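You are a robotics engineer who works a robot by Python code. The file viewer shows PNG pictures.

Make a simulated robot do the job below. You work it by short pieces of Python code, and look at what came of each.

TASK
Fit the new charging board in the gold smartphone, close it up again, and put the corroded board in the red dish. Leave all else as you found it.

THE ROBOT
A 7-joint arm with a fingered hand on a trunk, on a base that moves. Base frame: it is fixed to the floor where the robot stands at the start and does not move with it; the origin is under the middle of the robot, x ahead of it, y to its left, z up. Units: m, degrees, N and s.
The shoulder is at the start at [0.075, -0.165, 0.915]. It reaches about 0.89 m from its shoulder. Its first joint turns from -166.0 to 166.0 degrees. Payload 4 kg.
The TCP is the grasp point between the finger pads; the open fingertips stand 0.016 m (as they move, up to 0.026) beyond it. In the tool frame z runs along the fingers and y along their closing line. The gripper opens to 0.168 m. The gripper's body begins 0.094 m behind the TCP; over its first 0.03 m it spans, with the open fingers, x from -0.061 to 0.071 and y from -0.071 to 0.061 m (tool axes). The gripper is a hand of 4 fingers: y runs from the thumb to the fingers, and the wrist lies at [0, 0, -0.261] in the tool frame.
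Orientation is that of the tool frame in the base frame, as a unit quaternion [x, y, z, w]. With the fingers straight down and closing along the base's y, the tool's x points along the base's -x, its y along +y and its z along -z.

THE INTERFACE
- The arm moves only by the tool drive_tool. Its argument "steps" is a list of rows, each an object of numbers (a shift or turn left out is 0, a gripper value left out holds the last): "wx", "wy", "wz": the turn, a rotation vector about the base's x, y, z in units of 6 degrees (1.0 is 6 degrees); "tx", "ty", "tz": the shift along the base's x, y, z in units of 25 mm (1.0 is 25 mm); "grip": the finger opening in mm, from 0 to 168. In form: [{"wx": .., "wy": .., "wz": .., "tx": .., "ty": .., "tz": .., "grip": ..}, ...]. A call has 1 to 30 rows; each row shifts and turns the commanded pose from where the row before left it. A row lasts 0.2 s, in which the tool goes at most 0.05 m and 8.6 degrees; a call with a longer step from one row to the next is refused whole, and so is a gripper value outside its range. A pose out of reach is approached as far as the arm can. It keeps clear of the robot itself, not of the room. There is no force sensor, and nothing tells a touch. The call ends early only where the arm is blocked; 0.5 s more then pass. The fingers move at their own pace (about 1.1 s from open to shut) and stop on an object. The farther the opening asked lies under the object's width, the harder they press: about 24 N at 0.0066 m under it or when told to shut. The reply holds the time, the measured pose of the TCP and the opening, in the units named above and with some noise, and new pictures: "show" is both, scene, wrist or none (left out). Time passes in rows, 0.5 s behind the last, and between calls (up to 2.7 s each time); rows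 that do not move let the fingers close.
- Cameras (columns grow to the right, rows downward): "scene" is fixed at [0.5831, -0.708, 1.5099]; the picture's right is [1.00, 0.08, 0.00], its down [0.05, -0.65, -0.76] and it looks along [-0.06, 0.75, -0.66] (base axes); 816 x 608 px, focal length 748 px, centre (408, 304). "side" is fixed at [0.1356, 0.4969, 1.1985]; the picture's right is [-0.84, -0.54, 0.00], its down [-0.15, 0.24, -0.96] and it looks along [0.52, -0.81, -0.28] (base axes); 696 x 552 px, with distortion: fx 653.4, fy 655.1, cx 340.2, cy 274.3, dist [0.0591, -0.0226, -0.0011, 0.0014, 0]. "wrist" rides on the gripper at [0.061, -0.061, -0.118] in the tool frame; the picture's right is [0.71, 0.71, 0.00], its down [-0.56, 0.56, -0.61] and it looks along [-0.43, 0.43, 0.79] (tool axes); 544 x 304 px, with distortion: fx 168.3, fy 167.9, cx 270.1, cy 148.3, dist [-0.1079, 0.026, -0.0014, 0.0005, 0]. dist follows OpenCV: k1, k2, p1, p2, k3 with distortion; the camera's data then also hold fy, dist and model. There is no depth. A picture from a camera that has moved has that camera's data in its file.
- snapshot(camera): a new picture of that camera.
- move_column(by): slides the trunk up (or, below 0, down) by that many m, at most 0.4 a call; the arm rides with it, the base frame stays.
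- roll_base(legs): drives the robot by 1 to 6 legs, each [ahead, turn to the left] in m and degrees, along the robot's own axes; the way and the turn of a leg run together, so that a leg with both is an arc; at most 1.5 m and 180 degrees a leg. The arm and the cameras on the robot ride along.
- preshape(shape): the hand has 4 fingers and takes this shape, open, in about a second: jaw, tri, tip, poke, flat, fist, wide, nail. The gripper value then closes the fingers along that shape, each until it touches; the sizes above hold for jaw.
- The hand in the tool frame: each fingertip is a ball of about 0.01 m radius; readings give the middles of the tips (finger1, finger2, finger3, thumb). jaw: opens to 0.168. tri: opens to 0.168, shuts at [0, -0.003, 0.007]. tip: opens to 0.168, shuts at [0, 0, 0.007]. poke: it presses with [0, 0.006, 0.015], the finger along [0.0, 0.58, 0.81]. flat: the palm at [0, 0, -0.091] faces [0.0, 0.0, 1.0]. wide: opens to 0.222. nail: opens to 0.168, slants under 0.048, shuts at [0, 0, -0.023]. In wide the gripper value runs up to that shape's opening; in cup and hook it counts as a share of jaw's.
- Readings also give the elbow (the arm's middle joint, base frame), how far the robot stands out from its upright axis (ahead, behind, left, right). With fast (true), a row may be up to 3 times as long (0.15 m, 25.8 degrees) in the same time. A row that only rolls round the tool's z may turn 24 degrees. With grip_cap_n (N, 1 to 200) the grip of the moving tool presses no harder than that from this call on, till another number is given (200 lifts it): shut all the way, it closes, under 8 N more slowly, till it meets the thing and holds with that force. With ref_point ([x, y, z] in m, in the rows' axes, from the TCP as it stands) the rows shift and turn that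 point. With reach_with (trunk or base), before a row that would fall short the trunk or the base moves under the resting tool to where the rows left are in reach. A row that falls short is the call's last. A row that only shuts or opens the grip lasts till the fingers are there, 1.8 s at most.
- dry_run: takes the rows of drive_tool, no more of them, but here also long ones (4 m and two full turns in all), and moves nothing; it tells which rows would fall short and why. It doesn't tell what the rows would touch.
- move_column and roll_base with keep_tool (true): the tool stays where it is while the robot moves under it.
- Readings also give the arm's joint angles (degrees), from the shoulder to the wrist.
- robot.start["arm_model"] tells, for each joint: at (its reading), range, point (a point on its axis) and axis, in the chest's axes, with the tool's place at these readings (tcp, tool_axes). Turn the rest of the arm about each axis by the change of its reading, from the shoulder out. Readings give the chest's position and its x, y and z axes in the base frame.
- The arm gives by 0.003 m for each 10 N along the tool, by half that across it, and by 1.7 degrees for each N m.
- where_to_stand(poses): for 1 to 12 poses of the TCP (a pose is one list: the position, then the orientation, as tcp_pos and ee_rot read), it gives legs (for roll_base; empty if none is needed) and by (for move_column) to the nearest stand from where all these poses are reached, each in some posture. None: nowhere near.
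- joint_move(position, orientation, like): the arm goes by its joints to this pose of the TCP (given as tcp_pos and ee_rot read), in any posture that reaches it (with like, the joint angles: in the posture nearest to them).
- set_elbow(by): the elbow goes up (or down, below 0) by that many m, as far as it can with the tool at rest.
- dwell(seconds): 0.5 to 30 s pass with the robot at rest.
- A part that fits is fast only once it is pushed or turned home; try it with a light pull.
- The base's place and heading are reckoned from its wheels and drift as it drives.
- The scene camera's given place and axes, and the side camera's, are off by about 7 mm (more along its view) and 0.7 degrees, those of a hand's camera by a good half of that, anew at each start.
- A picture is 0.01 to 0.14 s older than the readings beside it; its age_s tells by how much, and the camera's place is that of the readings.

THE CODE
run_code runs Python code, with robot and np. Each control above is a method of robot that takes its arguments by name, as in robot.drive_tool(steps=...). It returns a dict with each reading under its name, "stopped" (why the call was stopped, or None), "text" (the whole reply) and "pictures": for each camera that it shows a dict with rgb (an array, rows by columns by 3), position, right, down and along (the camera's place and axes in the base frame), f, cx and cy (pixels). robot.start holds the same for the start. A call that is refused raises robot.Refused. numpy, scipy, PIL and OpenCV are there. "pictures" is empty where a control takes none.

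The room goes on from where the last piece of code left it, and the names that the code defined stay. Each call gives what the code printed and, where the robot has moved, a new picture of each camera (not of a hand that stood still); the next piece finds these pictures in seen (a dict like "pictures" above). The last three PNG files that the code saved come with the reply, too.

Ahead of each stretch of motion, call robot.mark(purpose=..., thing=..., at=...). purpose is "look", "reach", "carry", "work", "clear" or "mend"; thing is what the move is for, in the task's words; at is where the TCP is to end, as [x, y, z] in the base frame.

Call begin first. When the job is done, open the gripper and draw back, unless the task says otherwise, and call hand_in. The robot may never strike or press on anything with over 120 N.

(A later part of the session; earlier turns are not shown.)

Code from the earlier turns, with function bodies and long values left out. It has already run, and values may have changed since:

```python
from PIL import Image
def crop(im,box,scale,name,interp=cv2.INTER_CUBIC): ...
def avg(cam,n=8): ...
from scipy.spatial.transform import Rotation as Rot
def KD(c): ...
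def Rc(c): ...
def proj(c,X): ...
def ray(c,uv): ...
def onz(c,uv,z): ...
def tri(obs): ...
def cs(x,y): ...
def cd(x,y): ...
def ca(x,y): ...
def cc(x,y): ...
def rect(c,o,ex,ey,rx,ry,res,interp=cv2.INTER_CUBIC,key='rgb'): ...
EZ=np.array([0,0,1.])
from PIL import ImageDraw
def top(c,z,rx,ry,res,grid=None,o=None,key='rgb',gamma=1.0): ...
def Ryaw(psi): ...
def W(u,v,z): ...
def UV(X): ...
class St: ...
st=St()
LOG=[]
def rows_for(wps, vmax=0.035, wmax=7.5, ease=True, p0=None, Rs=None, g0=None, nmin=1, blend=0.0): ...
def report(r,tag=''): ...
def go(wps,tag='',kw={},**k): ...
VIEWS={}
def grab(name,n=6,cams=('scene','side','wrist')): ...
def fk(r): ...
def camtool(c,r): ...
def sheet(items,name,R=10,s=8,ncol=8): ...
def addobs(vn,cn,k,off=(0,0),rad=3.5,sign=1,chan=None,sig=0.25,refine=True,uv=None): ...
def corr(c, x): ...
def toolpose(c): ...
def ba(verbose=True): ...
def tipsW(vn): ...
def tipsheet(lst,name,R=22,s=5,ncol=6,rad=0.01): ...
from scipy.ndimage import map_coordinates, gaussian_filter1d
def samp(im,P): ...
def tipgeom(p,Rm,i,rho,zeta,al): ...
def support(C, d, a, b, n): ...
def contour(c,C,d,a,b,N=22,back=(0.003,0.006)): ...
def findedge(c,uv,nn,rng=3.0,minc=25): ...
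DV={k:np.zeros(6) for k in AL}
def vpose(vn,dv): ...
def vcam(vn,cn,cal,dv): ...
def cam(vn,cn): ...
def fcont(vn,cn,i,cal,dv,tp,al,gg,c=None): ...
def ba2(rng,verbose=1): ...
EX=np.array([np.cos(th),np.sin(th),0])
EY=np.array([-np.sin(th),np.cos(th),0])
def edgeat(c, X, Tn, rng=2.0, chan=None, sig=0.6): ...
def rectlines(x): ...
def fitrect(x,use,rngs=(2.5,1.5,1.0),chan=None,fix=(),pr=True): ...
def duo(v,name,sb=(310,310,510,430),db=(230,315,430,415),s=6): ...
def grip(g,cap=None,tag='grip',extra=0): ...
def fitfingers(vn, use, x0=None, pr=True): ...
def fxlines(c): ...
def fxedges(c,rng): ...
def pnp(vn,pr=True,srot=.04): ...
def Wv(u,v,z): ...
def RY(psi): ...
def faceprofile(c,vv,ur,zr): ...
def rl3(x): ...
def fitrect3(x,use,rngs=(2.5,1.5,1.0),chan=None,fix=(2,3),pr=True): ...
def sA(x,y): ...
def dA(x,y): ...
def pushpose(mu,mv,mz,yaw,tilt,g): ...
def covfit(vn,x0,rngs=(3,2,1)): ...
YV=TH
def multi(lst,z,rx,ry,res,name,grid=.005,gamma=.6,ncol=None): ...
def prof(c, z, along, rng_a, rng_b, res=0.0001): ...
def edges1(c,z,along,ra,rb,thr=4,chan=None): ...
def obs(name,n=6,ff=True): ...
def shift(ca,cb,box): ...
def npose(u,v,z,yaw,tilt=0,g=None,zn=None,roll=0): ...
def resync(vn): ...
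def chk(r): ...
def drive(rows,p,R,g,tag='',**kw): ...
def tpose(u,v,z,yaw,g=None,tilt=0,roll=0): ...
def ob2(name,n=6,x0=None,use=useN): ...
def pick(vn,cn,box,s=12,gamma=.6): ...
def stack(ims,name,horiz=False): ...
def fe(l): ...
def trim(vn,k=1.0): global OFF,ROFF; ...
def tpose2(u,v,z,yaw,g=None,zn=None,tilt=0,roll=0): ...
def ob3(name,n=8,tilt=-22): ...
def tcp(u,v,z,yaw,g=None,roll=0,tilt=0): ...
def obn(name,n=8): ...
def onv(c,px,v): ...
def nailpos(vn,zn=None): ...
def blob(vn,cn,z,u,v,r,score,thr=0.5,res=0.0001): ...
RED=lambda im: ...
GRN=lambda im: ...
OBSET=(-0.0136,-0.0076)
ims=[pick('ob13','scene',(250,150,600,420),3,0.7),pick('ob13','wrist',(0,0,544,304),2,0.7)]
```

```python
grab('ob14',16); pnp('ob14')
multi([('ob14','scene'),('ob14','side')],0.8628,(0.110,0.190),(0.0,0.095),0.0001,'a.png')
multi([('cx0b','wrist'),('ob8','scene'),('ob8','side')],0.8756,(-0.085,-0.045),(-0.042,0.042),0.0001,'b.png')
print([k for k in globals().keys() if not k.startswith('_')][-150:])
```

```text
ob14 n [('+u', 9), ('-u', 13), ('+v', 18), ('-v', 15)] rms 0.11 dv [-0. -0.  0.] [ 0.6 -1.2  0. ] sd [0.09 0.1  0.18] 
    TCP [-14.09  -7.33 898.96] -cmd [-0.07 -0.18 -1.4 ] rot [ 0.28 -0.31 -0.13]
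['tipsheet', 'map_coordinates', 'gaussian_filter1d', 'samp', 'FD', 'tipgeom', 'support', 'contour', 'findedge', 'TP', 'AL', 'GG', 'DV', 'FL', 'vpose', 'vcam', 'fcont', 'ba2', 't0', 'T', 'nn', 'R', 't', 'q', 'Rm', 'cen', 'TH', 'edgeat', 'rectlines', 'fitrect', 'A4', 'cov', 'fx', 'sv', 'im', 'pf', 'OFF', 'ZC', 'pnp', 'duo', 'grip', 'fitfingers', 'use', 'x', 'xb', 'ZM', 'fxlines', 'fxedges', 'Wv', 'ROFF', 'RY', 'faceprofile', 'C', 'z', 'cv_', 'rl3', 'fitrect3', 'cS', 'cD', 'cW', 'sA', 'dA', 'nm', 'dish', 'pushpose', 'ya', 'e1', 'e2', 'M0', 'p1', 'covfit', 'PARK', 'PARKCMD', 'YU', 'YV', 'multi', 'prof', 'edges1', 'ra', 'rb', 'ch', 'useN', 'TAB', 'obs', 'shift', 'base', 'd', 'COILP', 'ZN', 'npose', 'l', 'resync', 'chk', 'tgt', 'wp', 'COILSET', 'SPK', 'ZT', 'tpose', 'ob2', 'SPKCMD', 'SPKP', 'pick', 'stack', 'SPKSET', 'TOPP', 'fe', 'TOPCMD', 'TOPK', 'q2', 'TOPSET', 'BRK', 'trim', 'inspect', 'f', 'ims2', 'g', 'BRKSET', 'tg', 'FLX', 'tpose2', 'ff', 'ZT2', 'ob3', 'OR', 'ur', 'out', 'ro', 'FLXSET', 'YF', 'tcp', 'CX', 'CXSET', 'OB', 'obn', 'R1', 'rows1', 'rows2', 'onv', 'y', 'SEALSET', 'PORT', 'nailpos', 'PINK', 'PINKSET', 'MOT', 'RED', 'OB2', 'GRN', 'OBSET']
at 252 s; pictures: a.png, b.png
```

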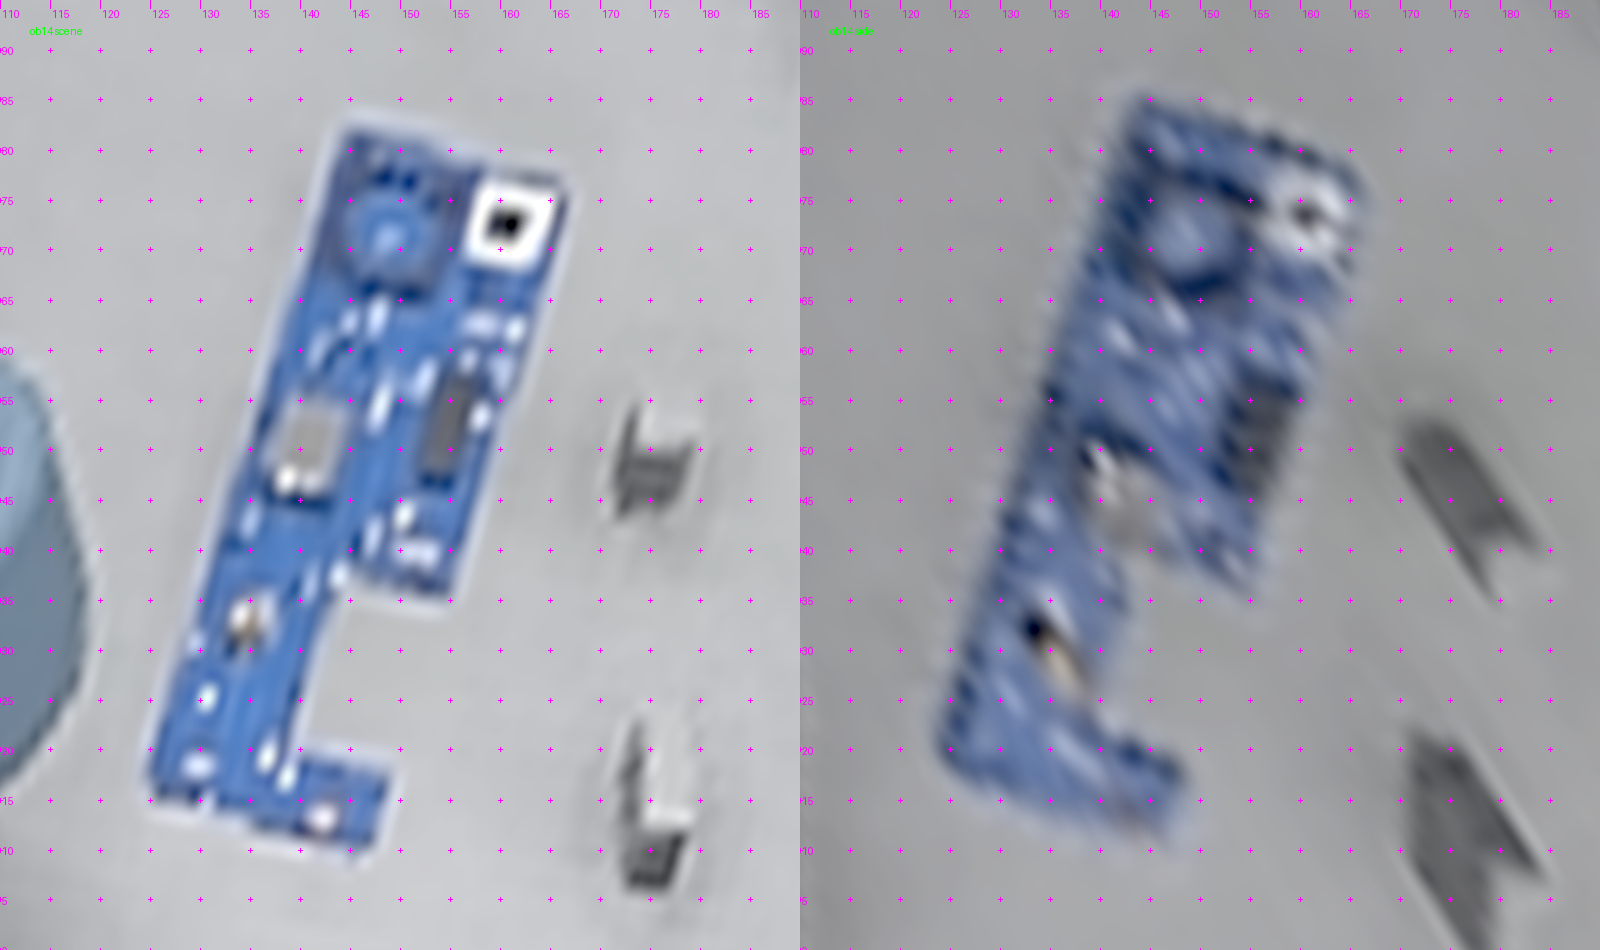

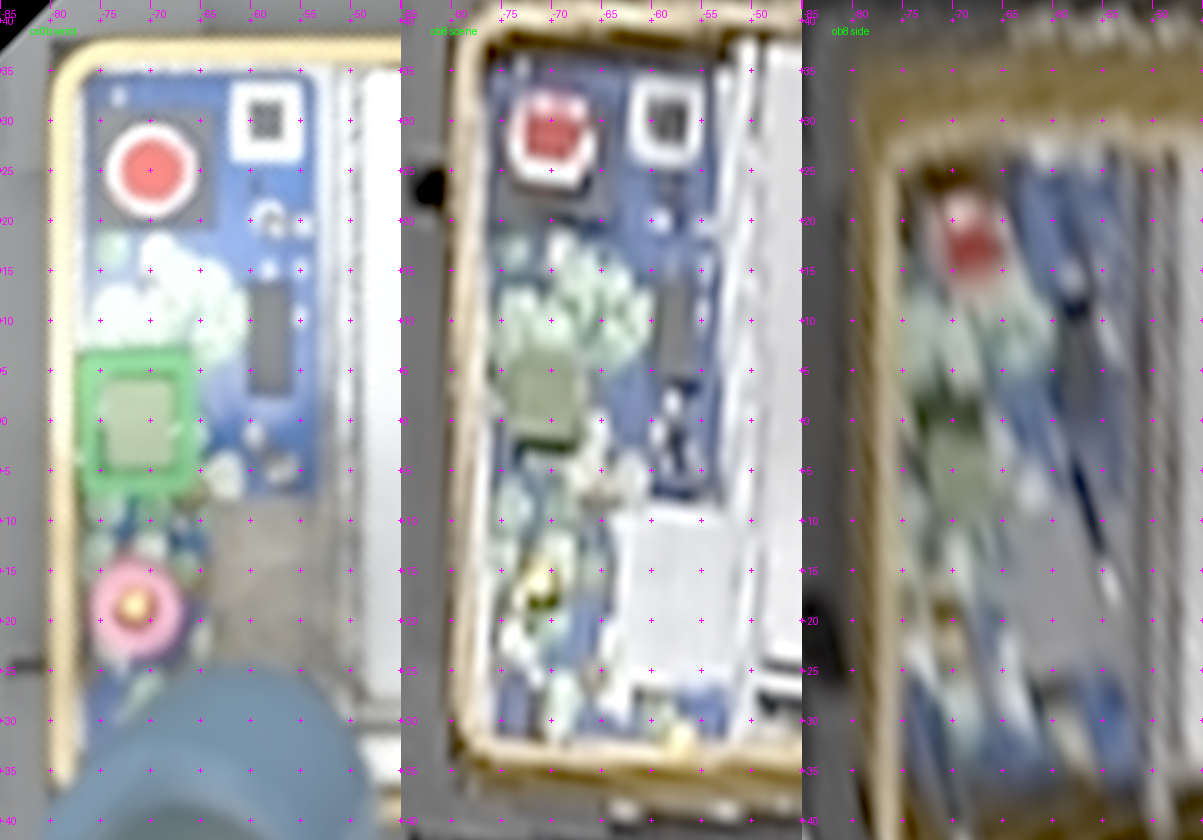

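```python
go([(st.p+np.array([0,0,-0.0008]),None,None)],'ob touch')
robot.mark(purpose='clear',thing='corroded board',at=list(map(float,W(-0.0140,-0.0072,0.912))))
grip(11,4,'open')
NB=(0.1370,0.0405); YN=YV-16
robot.mark(purpose='reach',thing='new charging board',at=list(map(float,W(NB[0],NB[1],0.887))))
up=st.p+np.array([0,0,0.010])
go([(up,None,None),tcp(-0.005,-0.004,0.917,YV-1),tcp(0.105,0.030,0.917,YN+2),tcp(NB[0]-0.004,NB[1]-0.001,0.904,YN),tcp(NB[0],NB[1],0.887,YN)],'to new board',vmax=0.025)
ob3('nb0',tilt=-40)
```

```text
ob touch t 251.9 stop None uvz [-13.5  -6.6 898.3] err [ 0.5   0.56 -1.25] rot [ 0.21 -0.39 -0.03] open 0.0042
   tips [[107.4, -0.4, 0.2], [0.5, 11.8, 7.2], [-106.7, 0.6, -0.2], [-0.2, -11.6, 7.5]]
   j [17.8, -6.1, -1.3, 118.4, -0.3, 62.5, -114.1]
open t 252.9 stop None uvz [-14.5  -6.6 897.3] err [-0.52  0.58 -2.25] rot [ 0.21 -0.39 -0.03] open 0.0114
   tips [[124.1, 0.1, -13.6], [-0.2, 14.2, 6.4], [-122.4, -0.6, -12.4], [-0.2, -15.1, 7.0]]
   j [17.8, -6.1, -1.3, 118.5, -0.3, 62.5, -114.1]
to new board t 255.3 stop None uvz [136.6  40.2 886.7] err [ 0.05 -0.77 -1.95] rot [ 0.04 -0.05  0.02] open 0.0108
   tips [[124.1, 0.1, -13.6], [-0.3, 15.3, 6.8], [-123.6, -0.4, -12.6], [-0.2, -15.1, 7.0]]
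   j [6.1, -4.3, 25.4, 85.7, 0.3, 68.8, -88.6]
nb0 n [('+u', 24), ('+v', 10), ('-v', 2)] rms 0.13 dv [ 0.   -0.    0.01] [ 0.3 -0.8 -0.5] sd [0.11 0.12 0.28] 
    TCP [135.67  40.82 886.42] -cmd [-0.91 -0.13 -2.24] rot [ 0.01 -0.03 -0.11]
nb0 1 rho 17.6 zeta 8.4 tilt -43.8 n 14 rms 0.25 read [-0.3 15.3  6.8] C [140.6  57.7 878. ]
nb0 3 rho 18.1 zeta 7.6 tilt -34.7 n 49 rms 0.20 read [ -0.2 -15.1   7. ] C [130.6  23.5 878.9]
at 255 s; pictures: scene, wrist, side
```

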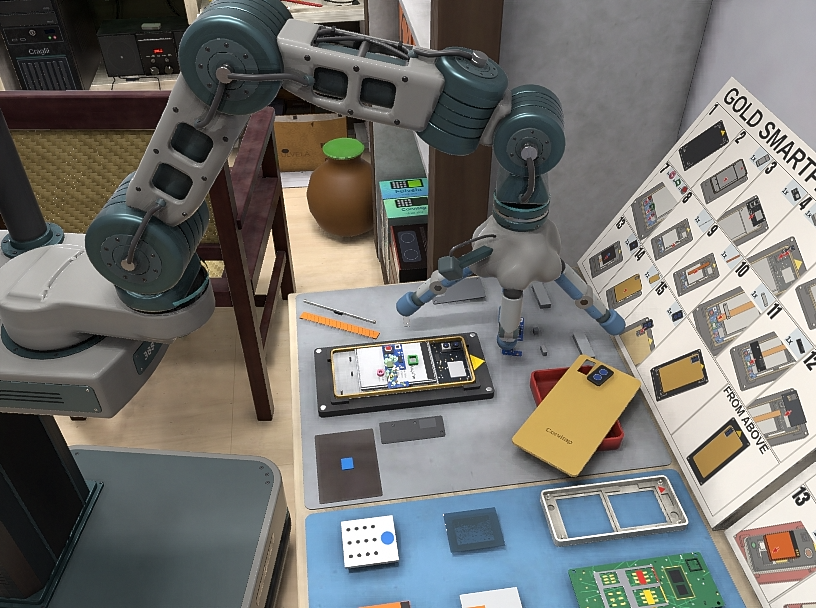

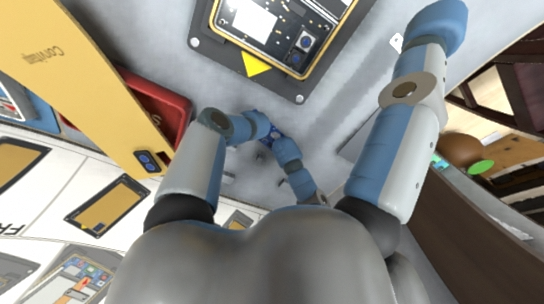

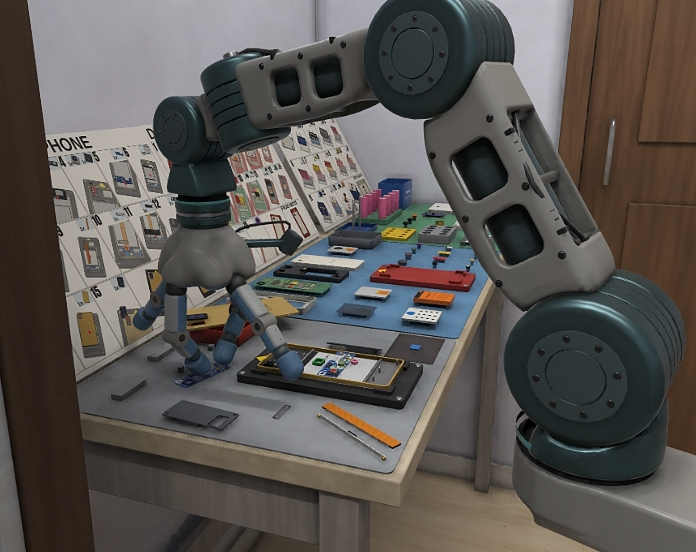

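```python
multi([('nb0','scene'),('nb0','side'),('nb0','wrist')],0.8628,(0.112,0.172),(0.0,0.090),0.00012,'a.png')
multi([('nb0','scene'),('nb0','side')],0.8799,(-0.04,0.03),(-0.045,0.045),0.00012,'b.png')
for i,l in enumerate(LOG):
    if l[0].startswith('ob') or i>len(LOG)-14: print(i,l[0],np.round(UV(l[1])*1000,1),l[3],l[4]['opening'],np.round(np.array(l[4]['fingertips'])*1000,1)[[1,3]].tolist())
for vn in ['ob8','ob9','ob10','ob11','ob12','ob13','ob14']:
    print(vn,np.round(UV(vpose(vn,DV[vn])[0])*1000,2),VIEWS[vn]['r']['opening'])
```

```text
142 tip [-70.5   8.5 923.4] 168 0.1638 [[0.3, 86.1, 9.6], [-0.9, -89.3, 8.0]]
143 toboard [-70.7  -7.2 903.4] 11.5 0.0155 [[-0.7, 18.3, 7.3], [-0.4, -17.4, 6.5]]
144 dw [-70.7  -7.2 903.4] 11.5 0.0156 [[0.1, 6.5, 1.6], [0.2, -9.8, 2.3]]
145 dw [-70.7  -7.2 903.4] 11.5 0.0119 [[-0.6, 15.3, 5.9], [-0.5, -15.4, 7.2]]
146 down [-71.1  -7.  894.5] 11.5 0.012 [[-0.6, 15.3, 5.9], [-0.5, -15.4, 7.2]]
147 grip [-71.1  -7.  894.5] 0 0.0042 [[0.5, 11.8, 7.2], [-0.2, -11.6, 7.5]]
148 lift [-71.1  -7.  899.5] 0 0.0042 [[0.5, 11.8, 7.2], [-0.2, -11.6, 7.5]]
149 lift [-71.1  -7.  910. ] 0 0.0042 [[0.5, 11.8, 7.2], [-0.2, -11.6, 7.5]]
150 carry [-14.   -7.2 905.2] 0 0.0042 [[0.5, 11.8, 7.2], [-0.2, -11.6, 7.5]]
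151 ob down [-14.   -7.2 900.4] 0 0.0042 [[0.5, 11.8, 7.2], [-0.2, -11.6, 7.5]]
152 ob touch [-14.   -7.2 899.6] 0 0.0042 [[0.5, 11.8, 7.2], [-0.2, -11.6, 7.5]]
153 open [-14.   -7.2 899.6] 11 0.0114 [[-0.2, 14.2, 6.4], [-0.2, -15.1, 7.0]]
154 to new board [136.6  40.9 888.7] 11 0.0108 [[-0.3, 15.3, 6.8], [-0.2, -15.1, 7.0]]
ob8 [-70.77   8.49 922.23] 0.1638
ob9 [-69.67  -7.4  901.9 ] 0.0156
ob10 [-71.11  -7.05 893.6 ] 0.012
ob11 [-70.9   -7.56 897.99] 0.0042
ob12 [-70.97  -7.55 908.24] 0.0042
ob13 [-13.58  -7.13 902.9 ] 0.0042
ob14 [-14.09  -7.33 898.96] 0.0042
at 255 s; pictures: a.png, b.png
```

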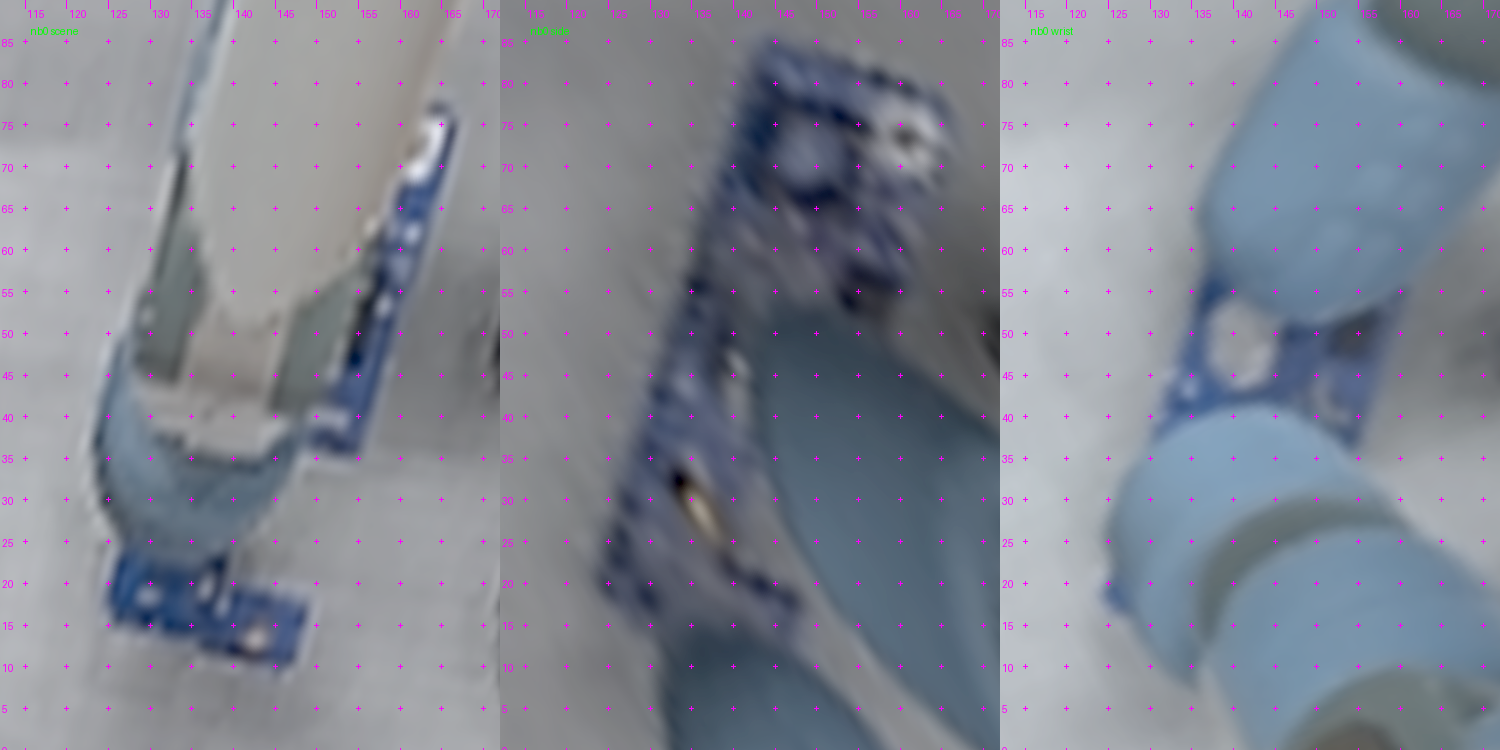

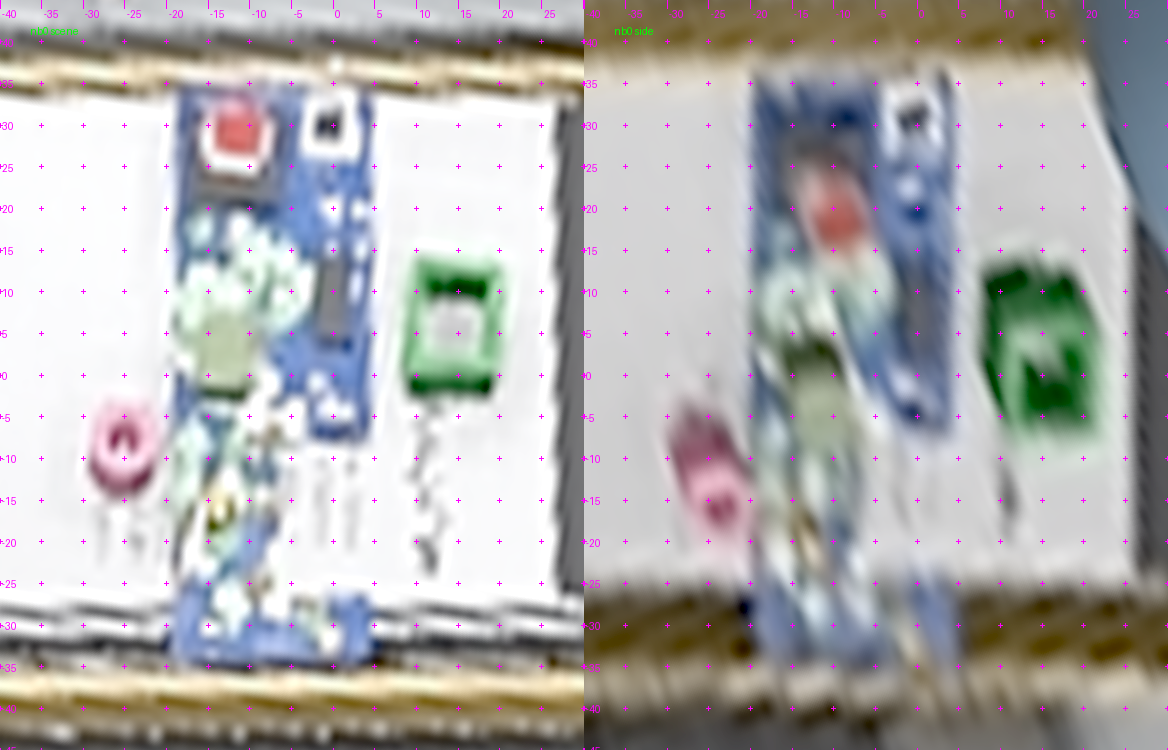

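```python
def bedges(c,cu,cv,ya,z,chan=(-1,0,1),pr=True):
    # board edge offsets in board frame (mm); nominal: x=-11.7/+11.7, y=+-34.4
    e1=np.cos(np.radians(ya))*EX+np.sin(np.radians(ya))*EY; e2=np.cross(EZ,e1); C=W(cu,cv,z)
    segs={'-u lo':('x',-11.7,(-33,-24)),'-u mid':('x',-11.7,(-12,12)),'-u hi':('x',-11.7,(18,33)),'+u lo':('x',11.7,(-33.5,-29)),'+u mid':('x',11.7,(-6,10)),'+u hi':('x',11.7,(14,24)),
          '-v a':('y',-34.4,(-10,-1)),'-v b':('y',-34.4,(1,10)),'+v a':('y',34.4,(-10,1)),'n+':('y',-7.9,(3,10)),'n-':('y',-28.2,(3,10)),'nu':('x',0.5,(-26,-10))}
    out={}
    for k,(ax,x0,rg) in segs.items():
        a=np.arange(rg[0],rg[1],0.2)/1000; b=(x0+np.arange(-4,4.01,0.1))/1000
        G=C+(b[:,None,None]*e1+a[None,:,None]*e2 if ax=='x' else b[:,None,None]*e2+a[None,:,None]*e1)
        P=samp(c['f32'],proj(c,G)).mean(1)@np.array(chan,float); g=np.abs(gaussian_filter1d(P,3,order=1)); g[:12]=0; g[-12:]=0
        i=g.argmax(); out[k]=(round(b[i]*1000-x0,2),int(g[i]*10))
    if pr: print({k:(float(v[0]),v[1]) for k,v in out.items()})
    return out
for vn,cn in [('ob14','scene'),('ob14','side'),('nb0','wrist')]:
    print(vn,cn); bedges(cam(vn,cn),0.1454,0.0461,-16,0.8626,chan=(1,.3,0))
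for vn,cn in [('nb0','scene'),('nb0','side')]:
    print(vn,cn); bedges(cam(vn,cn),-0.0074,0.0002,0,0.8797,chan=(1,.3,0))
```

```text
ob14 scene
{'-u lo': (-0.6, 112), '-u mid': (0.1, 93), '-u hi': (0.7, 100), '+u lo': (-0.1, 114), '+u mid': (0.4, 107), '+u hi': (1.4, 79), '-v a': (-0.2, 85), '-v b': (-0.7, 101), '+v a': (0.9, 60), 'n+': (-0.5, 79), 'n-': (1.9, 81), 'nu': (0.2, 108)}
ob14 side
{'-u lo': (-1.9, 41), '-u mid': (-1.9, 37), '-u hi': (-1.3, 36), '+u lo': (-0.7, 29), '+u mid': (0.2, 34), '+u hi': (-1.4, 16), '-v a': (0.5, 39), '-v b': (0.5, 26), '+v a': (2.8, 44), 'n+': (0.7, 33), 'n-': (2.8, 52), 'nu': (0.6, 25)}
nb0 wrist
{'-u lo': (-1.2, 37), '-u mid': (-0.2, 35), '-u hi': (-2.2, 16), '+u lo': (-2.8, 1), '+u mid': (0.3, 20), '+u hi': (-2.6, 2), '-v a': (0.3, 7), '-v b': (-2.8, 3), '+v a': (2.8, 2), 'n+': (2.0, 24), 'n-': (2.8, 0), 'nu': (-1.1, 4)}
nb0 scene
{'-u lo': (-1.4, 35), '-u mid': (-0.3, 84), '-u hi': (0.1, 165), '+u lo': (-2.8, 45), '+u mid': (0.2, 160), '+u hi': (0.6, 124), '-v a': (-1.6, 174), '-v b': (-1.6, 182), '+v a': (2.8, 110), 'n+': (-0.3, 131), 'n-': (1.7, 99), 'nu': (0.1, 77)}
nb0 side
{'-u lo': (0.2, 28), '-u mid': (-1.0, 67), '-u hi': (-0.7, 98), '+u lo': (0.4, 33), '+u mid': (0.1, 83), '+u hi': (0.3, 75), '-v a': (-1.4, 40), '-v b': (-2.3, 18), '+v a': (-0.3, 36), 'n+': (1.0, 41), 'n-': (2.8, 37), 'nu': (-0.2, 45)}
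at 255 s; pictures: none, as the robot has not moved
```

```python
trim('nb0'); NB=(0.1370,0.0409); YN=YV-17.5
go([tcp(NB[0],NB[1],0.8804,YN)],'down',vmax=0.003)
ob3('nb1',tilt=-40)
multi([('nb1','scene'),('nb1','side'),('nb1','wrist')],0.8628,(0.112,0.172),(0.0,0.090),0.00012,'a.png')
```

```text
OFF [0.91 0.13 2.24] [-0.01  0.03  0.11]
down t 256.5 stop None uvz [138.7  40.6 880.8] err [ 0.77 -0.38 -1.84] rot [-0.11 -0.26 -0.08] open 0.0109
   tips [[124.1, 0.1, -13.6], [-0.3, 15.3, 6.8], [-123.6, -0.4, -12.6], [-0.2, -15.1, 7.0]]
   j [5.9, -4.1, 25.9, 85.9, 0.2, 67.9, -87.4]
nb1 n [('+u', 22), ('+v', 10), ('-v', 2)] rms 0.16 dv [-0. -0.  0.] [-0.  -1.2 -0.1] sd [0.11 0.12 0.27] 
    TCP [137.22  40.66 881.32] -cmd [-0.69 -0.36 -1.32] rot [-0.11 -0.4   0.05]
nb1 1 rho 17.8 zeta 8.4 tilt -27.6 n 16 rms 0.22 read [-0.3 15.3  6.8] C [142.6  57.6 872.8]
nb1 3 rho 17.9 zeta 7.9 tilt -34.7 n 46 rms 0.26 read [ -0.2 -15.1   7. ] C [131.9  23.5 873.5]
at 256 s; pictures: scene, wrist, side, a.png
```

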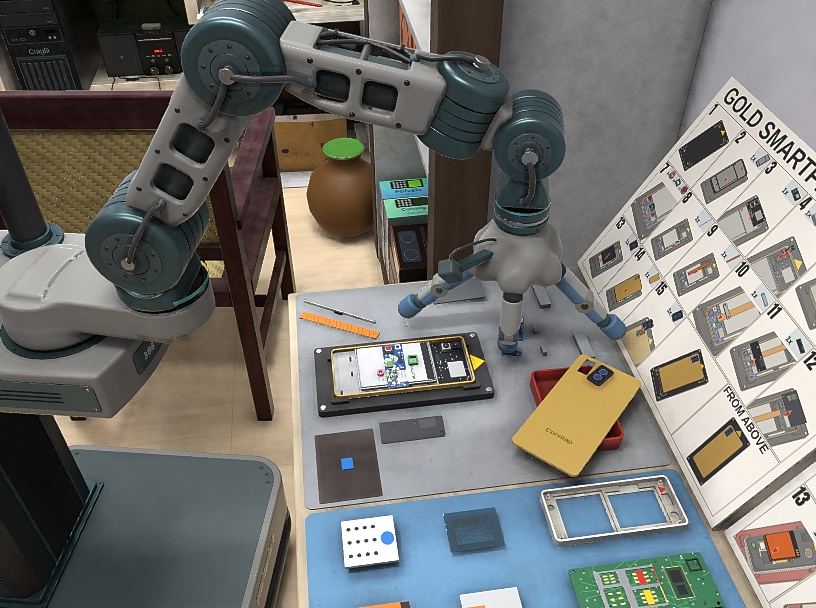

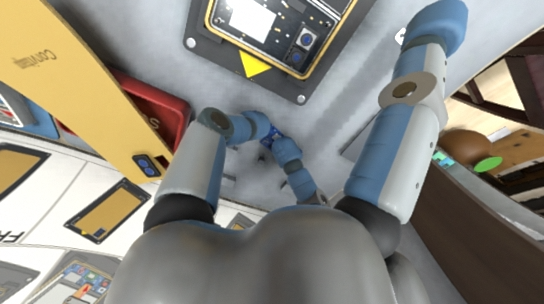

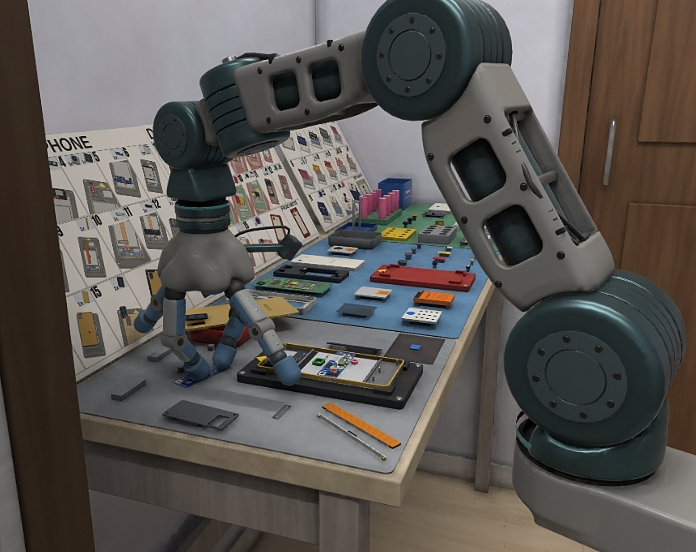

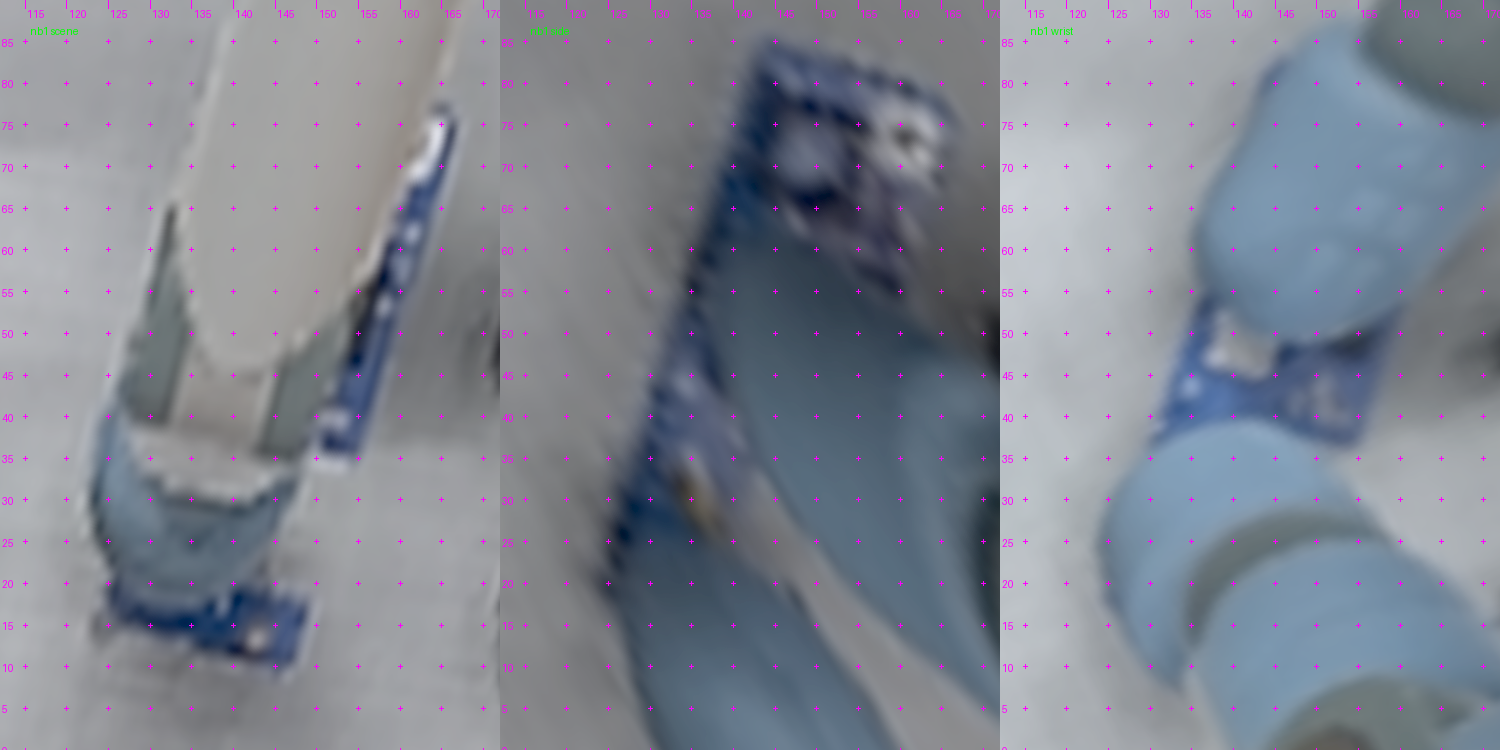

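```python
go([(st.p+np.array([0,0,-0.0008]),None,None)],'touch')
grip(0,4,'grip',extra=1)
ob3('nb2',tilt=-40)
robot.mark(purpose='carry',thing='new charging board',at=list(map(float,W(-0.071,-0.0075,0.8936))))
if 0.003<st.last['opening']<0.0055:
    go([(st.p+np.array([0,0,0.009]),None,None)],'lift',vmax=0.004)
    ob3('nb3',tilt=-40)
multi([('nb2','scene'),('nb2','wrist'),('nb3','scene'),('nb3','side')],0.8628,(0.112,0.172),(-0.01,0.095),0.00015,'a.png')
```

```text
touch t 256.8 stop None uvz [138.7  40.8 880.6] err [ 0.82 -0.19 -1.24] rot [ 0.   -0.26 -0.08] open 0.0109
   tips [[124.1, 0.1, -13.6], [-0.3, 15.3, 6.8], [-123.6, -0.4, -12.6], [-0.2, -15.1, 7.0]]
   j [5.9, -4.1, 25.9, 85.9, 0.1, 67.9, -87.3]
grip t 257.9 stop None uvz [138.3  41.8 882.3] err [0.41 0.73 0.46] rot [-0.   -0.38  0.04] open 0.0029
   tips [[117.0, 0.0, -8.6], [-0.5, 12.5, 6.9], [-117.3, -0.2, -5.5], [-0.1, -11.6, 7.8]]
   j [5.9, -4.1, 25.9, 85.9, -0.1, 68.0, -87.3]
nb2 n [('+u', 23), ('+v', 10), ('-v', 2)] rms 0.12 dv [ 0. -0.  0.] [-0.3 -0.8 -0.5] sd [0.11 0.11 0.26] 
    TCP [137.38  41.43 881.97] -cmd [-0.53  0.4   0.13] rot [-0.02 -0.34  0.13]
nb2 1 rho 14.6 zeta 8.8 tilt -30.7 n 15 rms 0.21 read [-0.5 12.5  6.9] C [141.8  55.4 873.2]
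nb2 3 rho 14.3 zeta 8.8 tilt -44.1 n 34 rms 0.31 read [ -0.1 -11.6   7.8] C [133.2  27.8 873.2]
Traceback (most recent call last):
  File "code149", line 8, in <module>
    multi([('nb2','scene'),('nb2','wrist'),('nb3','scene'),('nb3','side')],0.8628,(0.112,0.172),(-0.01,0.095),0.00015,'a.png')
    ~~~~~^^^^^^^^^^^^^^^^^^^^^^^^^^^^^^^^^^^^^^^^^^^^^^^^^^^^^^^^^^^^^^^^^^^^^^^^^^^^^^^^^^^^^^^^^^^^^^^^^^^^^^^^^^^^^^^^^^^^^
  File "code36", line 5, in multi
    I=top(cam(vn,cn),z,rx,ry,res,grid,key='f32',gamma=gamma); ImageDraw.Draw(I).text((30,25),vn+' '+cn,fill=(0,255,0)); T.append(np.array(I))
          ~~~^^^^^^^
  File "code13", line 47, in cam
    def cam(vn,cn): return vcam(vn,cn,CAL,DV.get(vn,np.zeros(6)))
                           ~~~~^^^^^^^^^^^^^^^^^^^^^^^^^^^^^^^^^^
  File "code13", line 43, in vcam
    c=VIEWS[vn][cn]
      ~~~~~^^^^
KeyError: 'nb3'
at 258 s; pictures: scene, wrist, side
```

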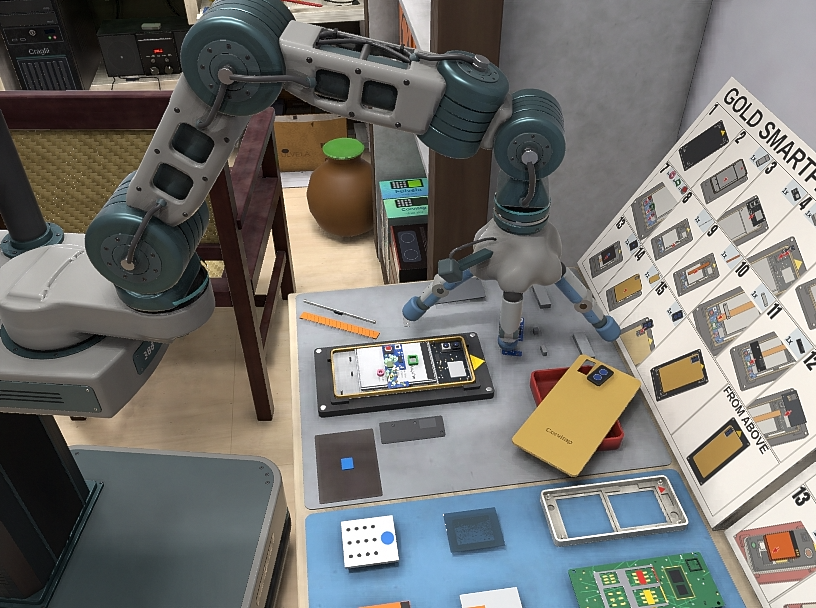

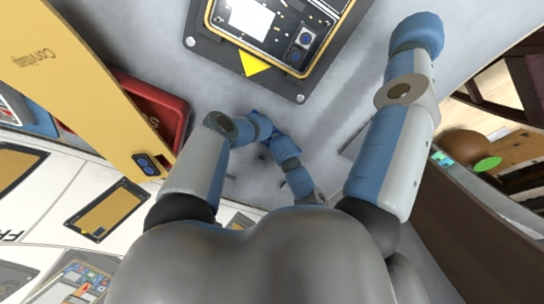

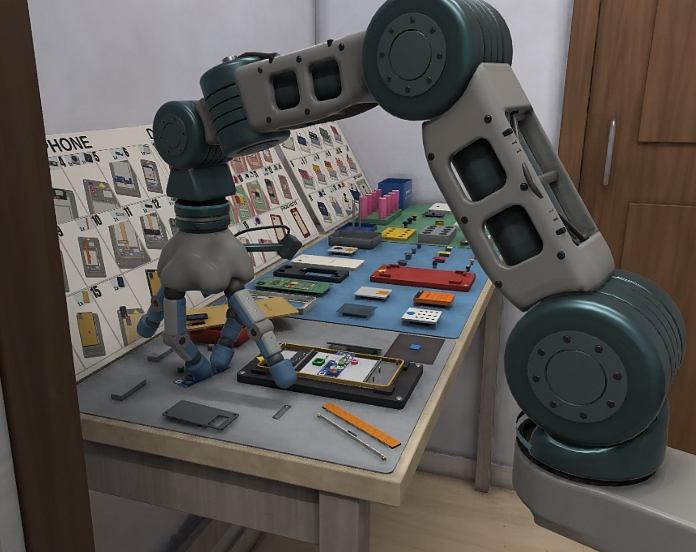

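```python
go([(st.p+np.array([0,0,0.009]),None,None)],'lift',vmax=0.004)
ob3('nb3',tilt=-40)
multi([('nb2','scene'),('nb2','wrist'),('nb3','scene'),('nb3','side')],0.8628,(0.112,0.172),(-0.01,0.095),0.00015,'a.png')
```

```text
lift t 259.1 stop None uvz [138.1  40.8 889. ] err [ 0.19 -0.25 -1.84] rot [-0.11 -0.26 -0.08] open 0.0029
   tips [[107.0, 0.0, 0.0], [-0.5, 12.5, 6.9], [-107.3, 0.1, -1.6], [-0.1, -11.6, 7.8]]
   j [5.9, -4.1, 25.5, 85.0, 0.3, 69.4, -87.5]
nb3 n [('+u', 22), ('+v', 10), ('-v', 2)] rms 0.09 dv [ 0.  0. -0.] [ 0.1 -0.4  0.2] sd [0.11 0.13 0.29] 
    TCP [137.13  40.09 889.17] -cmd [-0.78 -0.94 -1.67] rot [-0.16 -0.34  0.01]
nb3 1 rho 14.3 zeta 8.3 tilt -46.8 n 14 rms 0.25 read [-0.5 12.5  6.9] C [141.4  53.7 880.8]
nb3 3 rho 14.5 zeta 8.2 tilt -44.7 n 35 rms 0.27 read [ -0.1 -11.6   7.8] C [132.8  26.2 881. ]
at 259 s; pictures: scene, wrist, side, a.png
```

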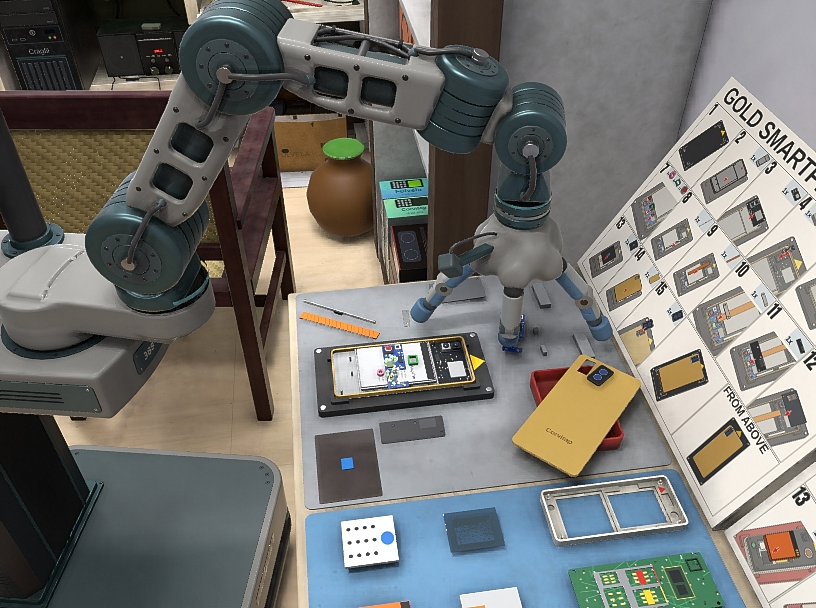

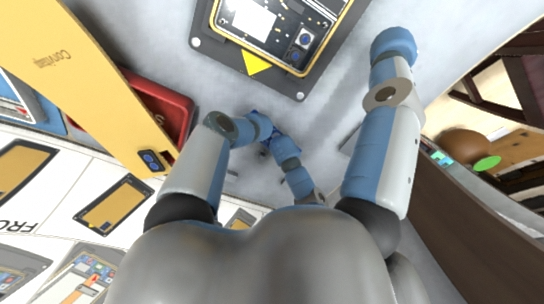

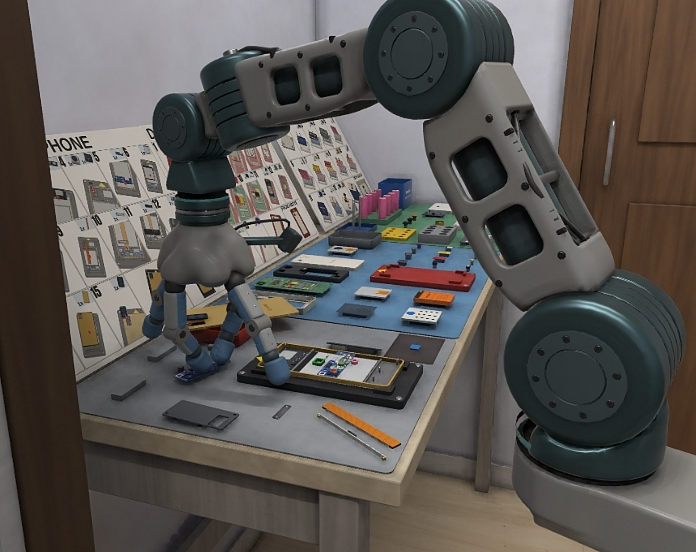

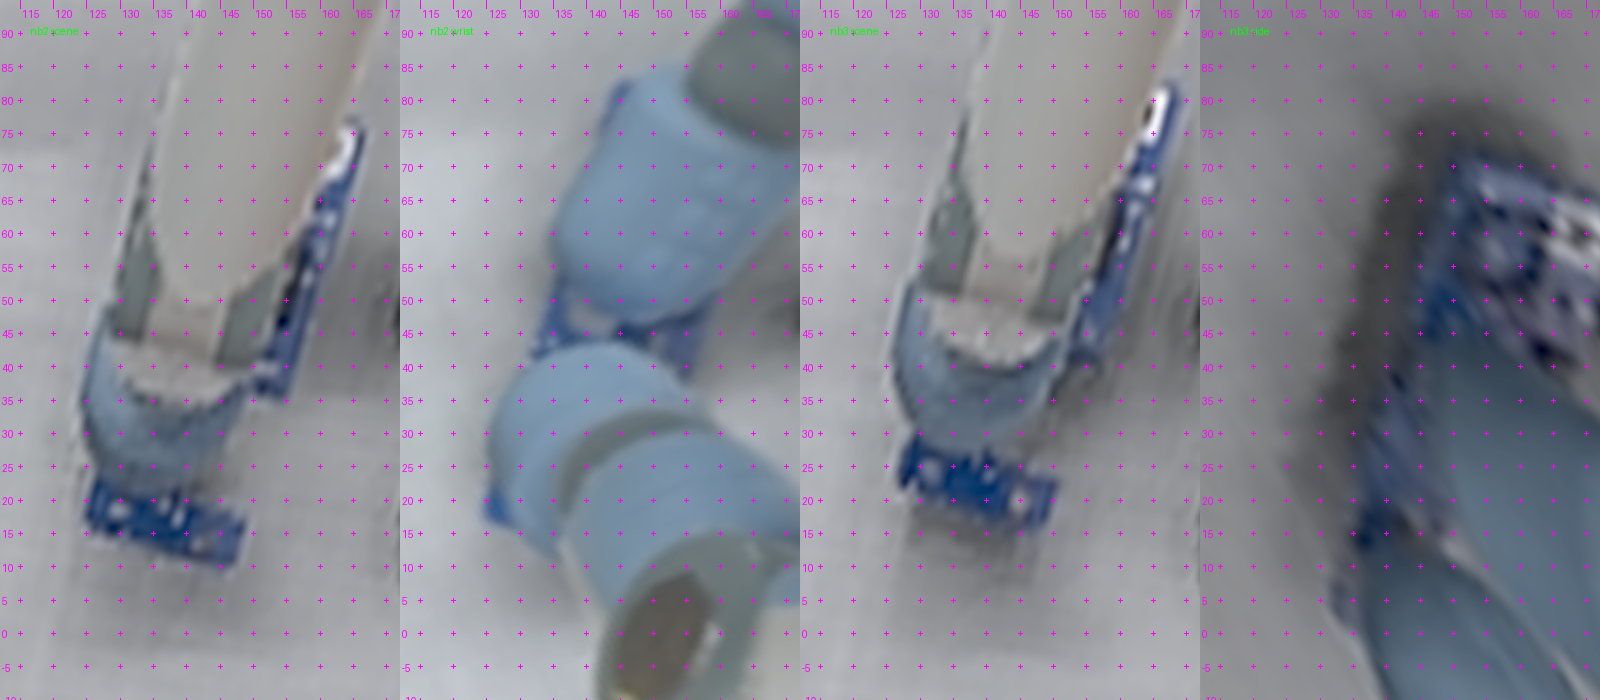

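```python
OFF=EX*(-0.0001)+EY*0.0003+np.array([0,0,0.0017]); ROFF=Rot.from_rotvec(np.radians([-0.15,0.1,0.0]))
NBS=(-0.0709,-0.0070)
go([tcp(0.134,0.039,0.905,YN),tcp(0.115,0.033,0.915,YN+3),tcp(-0.050,-0.005,0.915,YV-1),tcp(NBS[0]+0.003,NBS[1],0.911,YV),tcp(NBS[0],NBS[1],0.904,YV)],'carry',vmax=0.022)
ob3('nb4',tilt=-40)
z4=UV(vpose('nb4',DV['nb4'])[0])[2]-0.0192
def sheet(lst,rx,ry,res,name,ncol=None,gamma=.6,grid=.005):
    T=[]
    for vn,cn,z in lst:
        I=top(cam(vn,cn),z,rx,ry,res,grid,key='f32',gamma=gamma); ImageDraw.Draw(I).text((30,25),'%s %s %.1f'%(vn,cn,z*1000),fill=(0,255,0)); T.append(np.array(I))
    ncol=ncol or len(T)
    while len(T)%ncol: T.append(np.zeros_like(T[0]))
    Image.fromarray(np.vstack([np.hstack(T[i:i+ncol]) for i in range(0,len(T),ncol)])).save(name)
sheet([('ob12',c,0.8897) for c in ('scene','side','wrist')]+[('nb4',c,z4) for c in ('scene','side','wrist')],(-0.088,-0.040),(-0.042,0.042),0.00011,'a.png',ncol=3)
```

```text
carry t 262.1 stop None uvz [-71.1  -6.7 905.2] err [-0.06  0.02 -0.5 ] rot [ 0.18 -0.33 -0.02] open 0.0029
   tips [[107.0, 0.0, 0.0], [-0.5, 12.5, 6.9], [-107.3, 0.1, -1.6], [-0.1, -11.6, 7.8]]
   j [20.2, -5.0, -12.7, 128.8, -0.1, 63.7, -117.9]
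nb4 n [('-u', 25), ('+v', 20), ('-v', 7)] rms 0.08 dv [-0.    0.   -0.01] [-0.6 -1.2 -0.5] sd [0.1  0.17 0.31] 
    TCP [-71.2   -5.94 904.13] -cmd [-0.2   0.76 -1.57] rot [ 0.03 -0.41 -0.  ]
nb4 1 rho 14.9 zeta 7.9 tilt -39.2 n 17 rms 0.33 read [-0.5 12.5  6.9] C [-71.2   8.9 896.2]
nb4 3 rho 14.7 zeta 8.2 tilt -28.1 n 39 rms 0.31 read [ -0.1 -11.6   7.8] C [-71.2 -20.6 896. ]
at 262 s; pictures: scene, wrist, side, a.png
```

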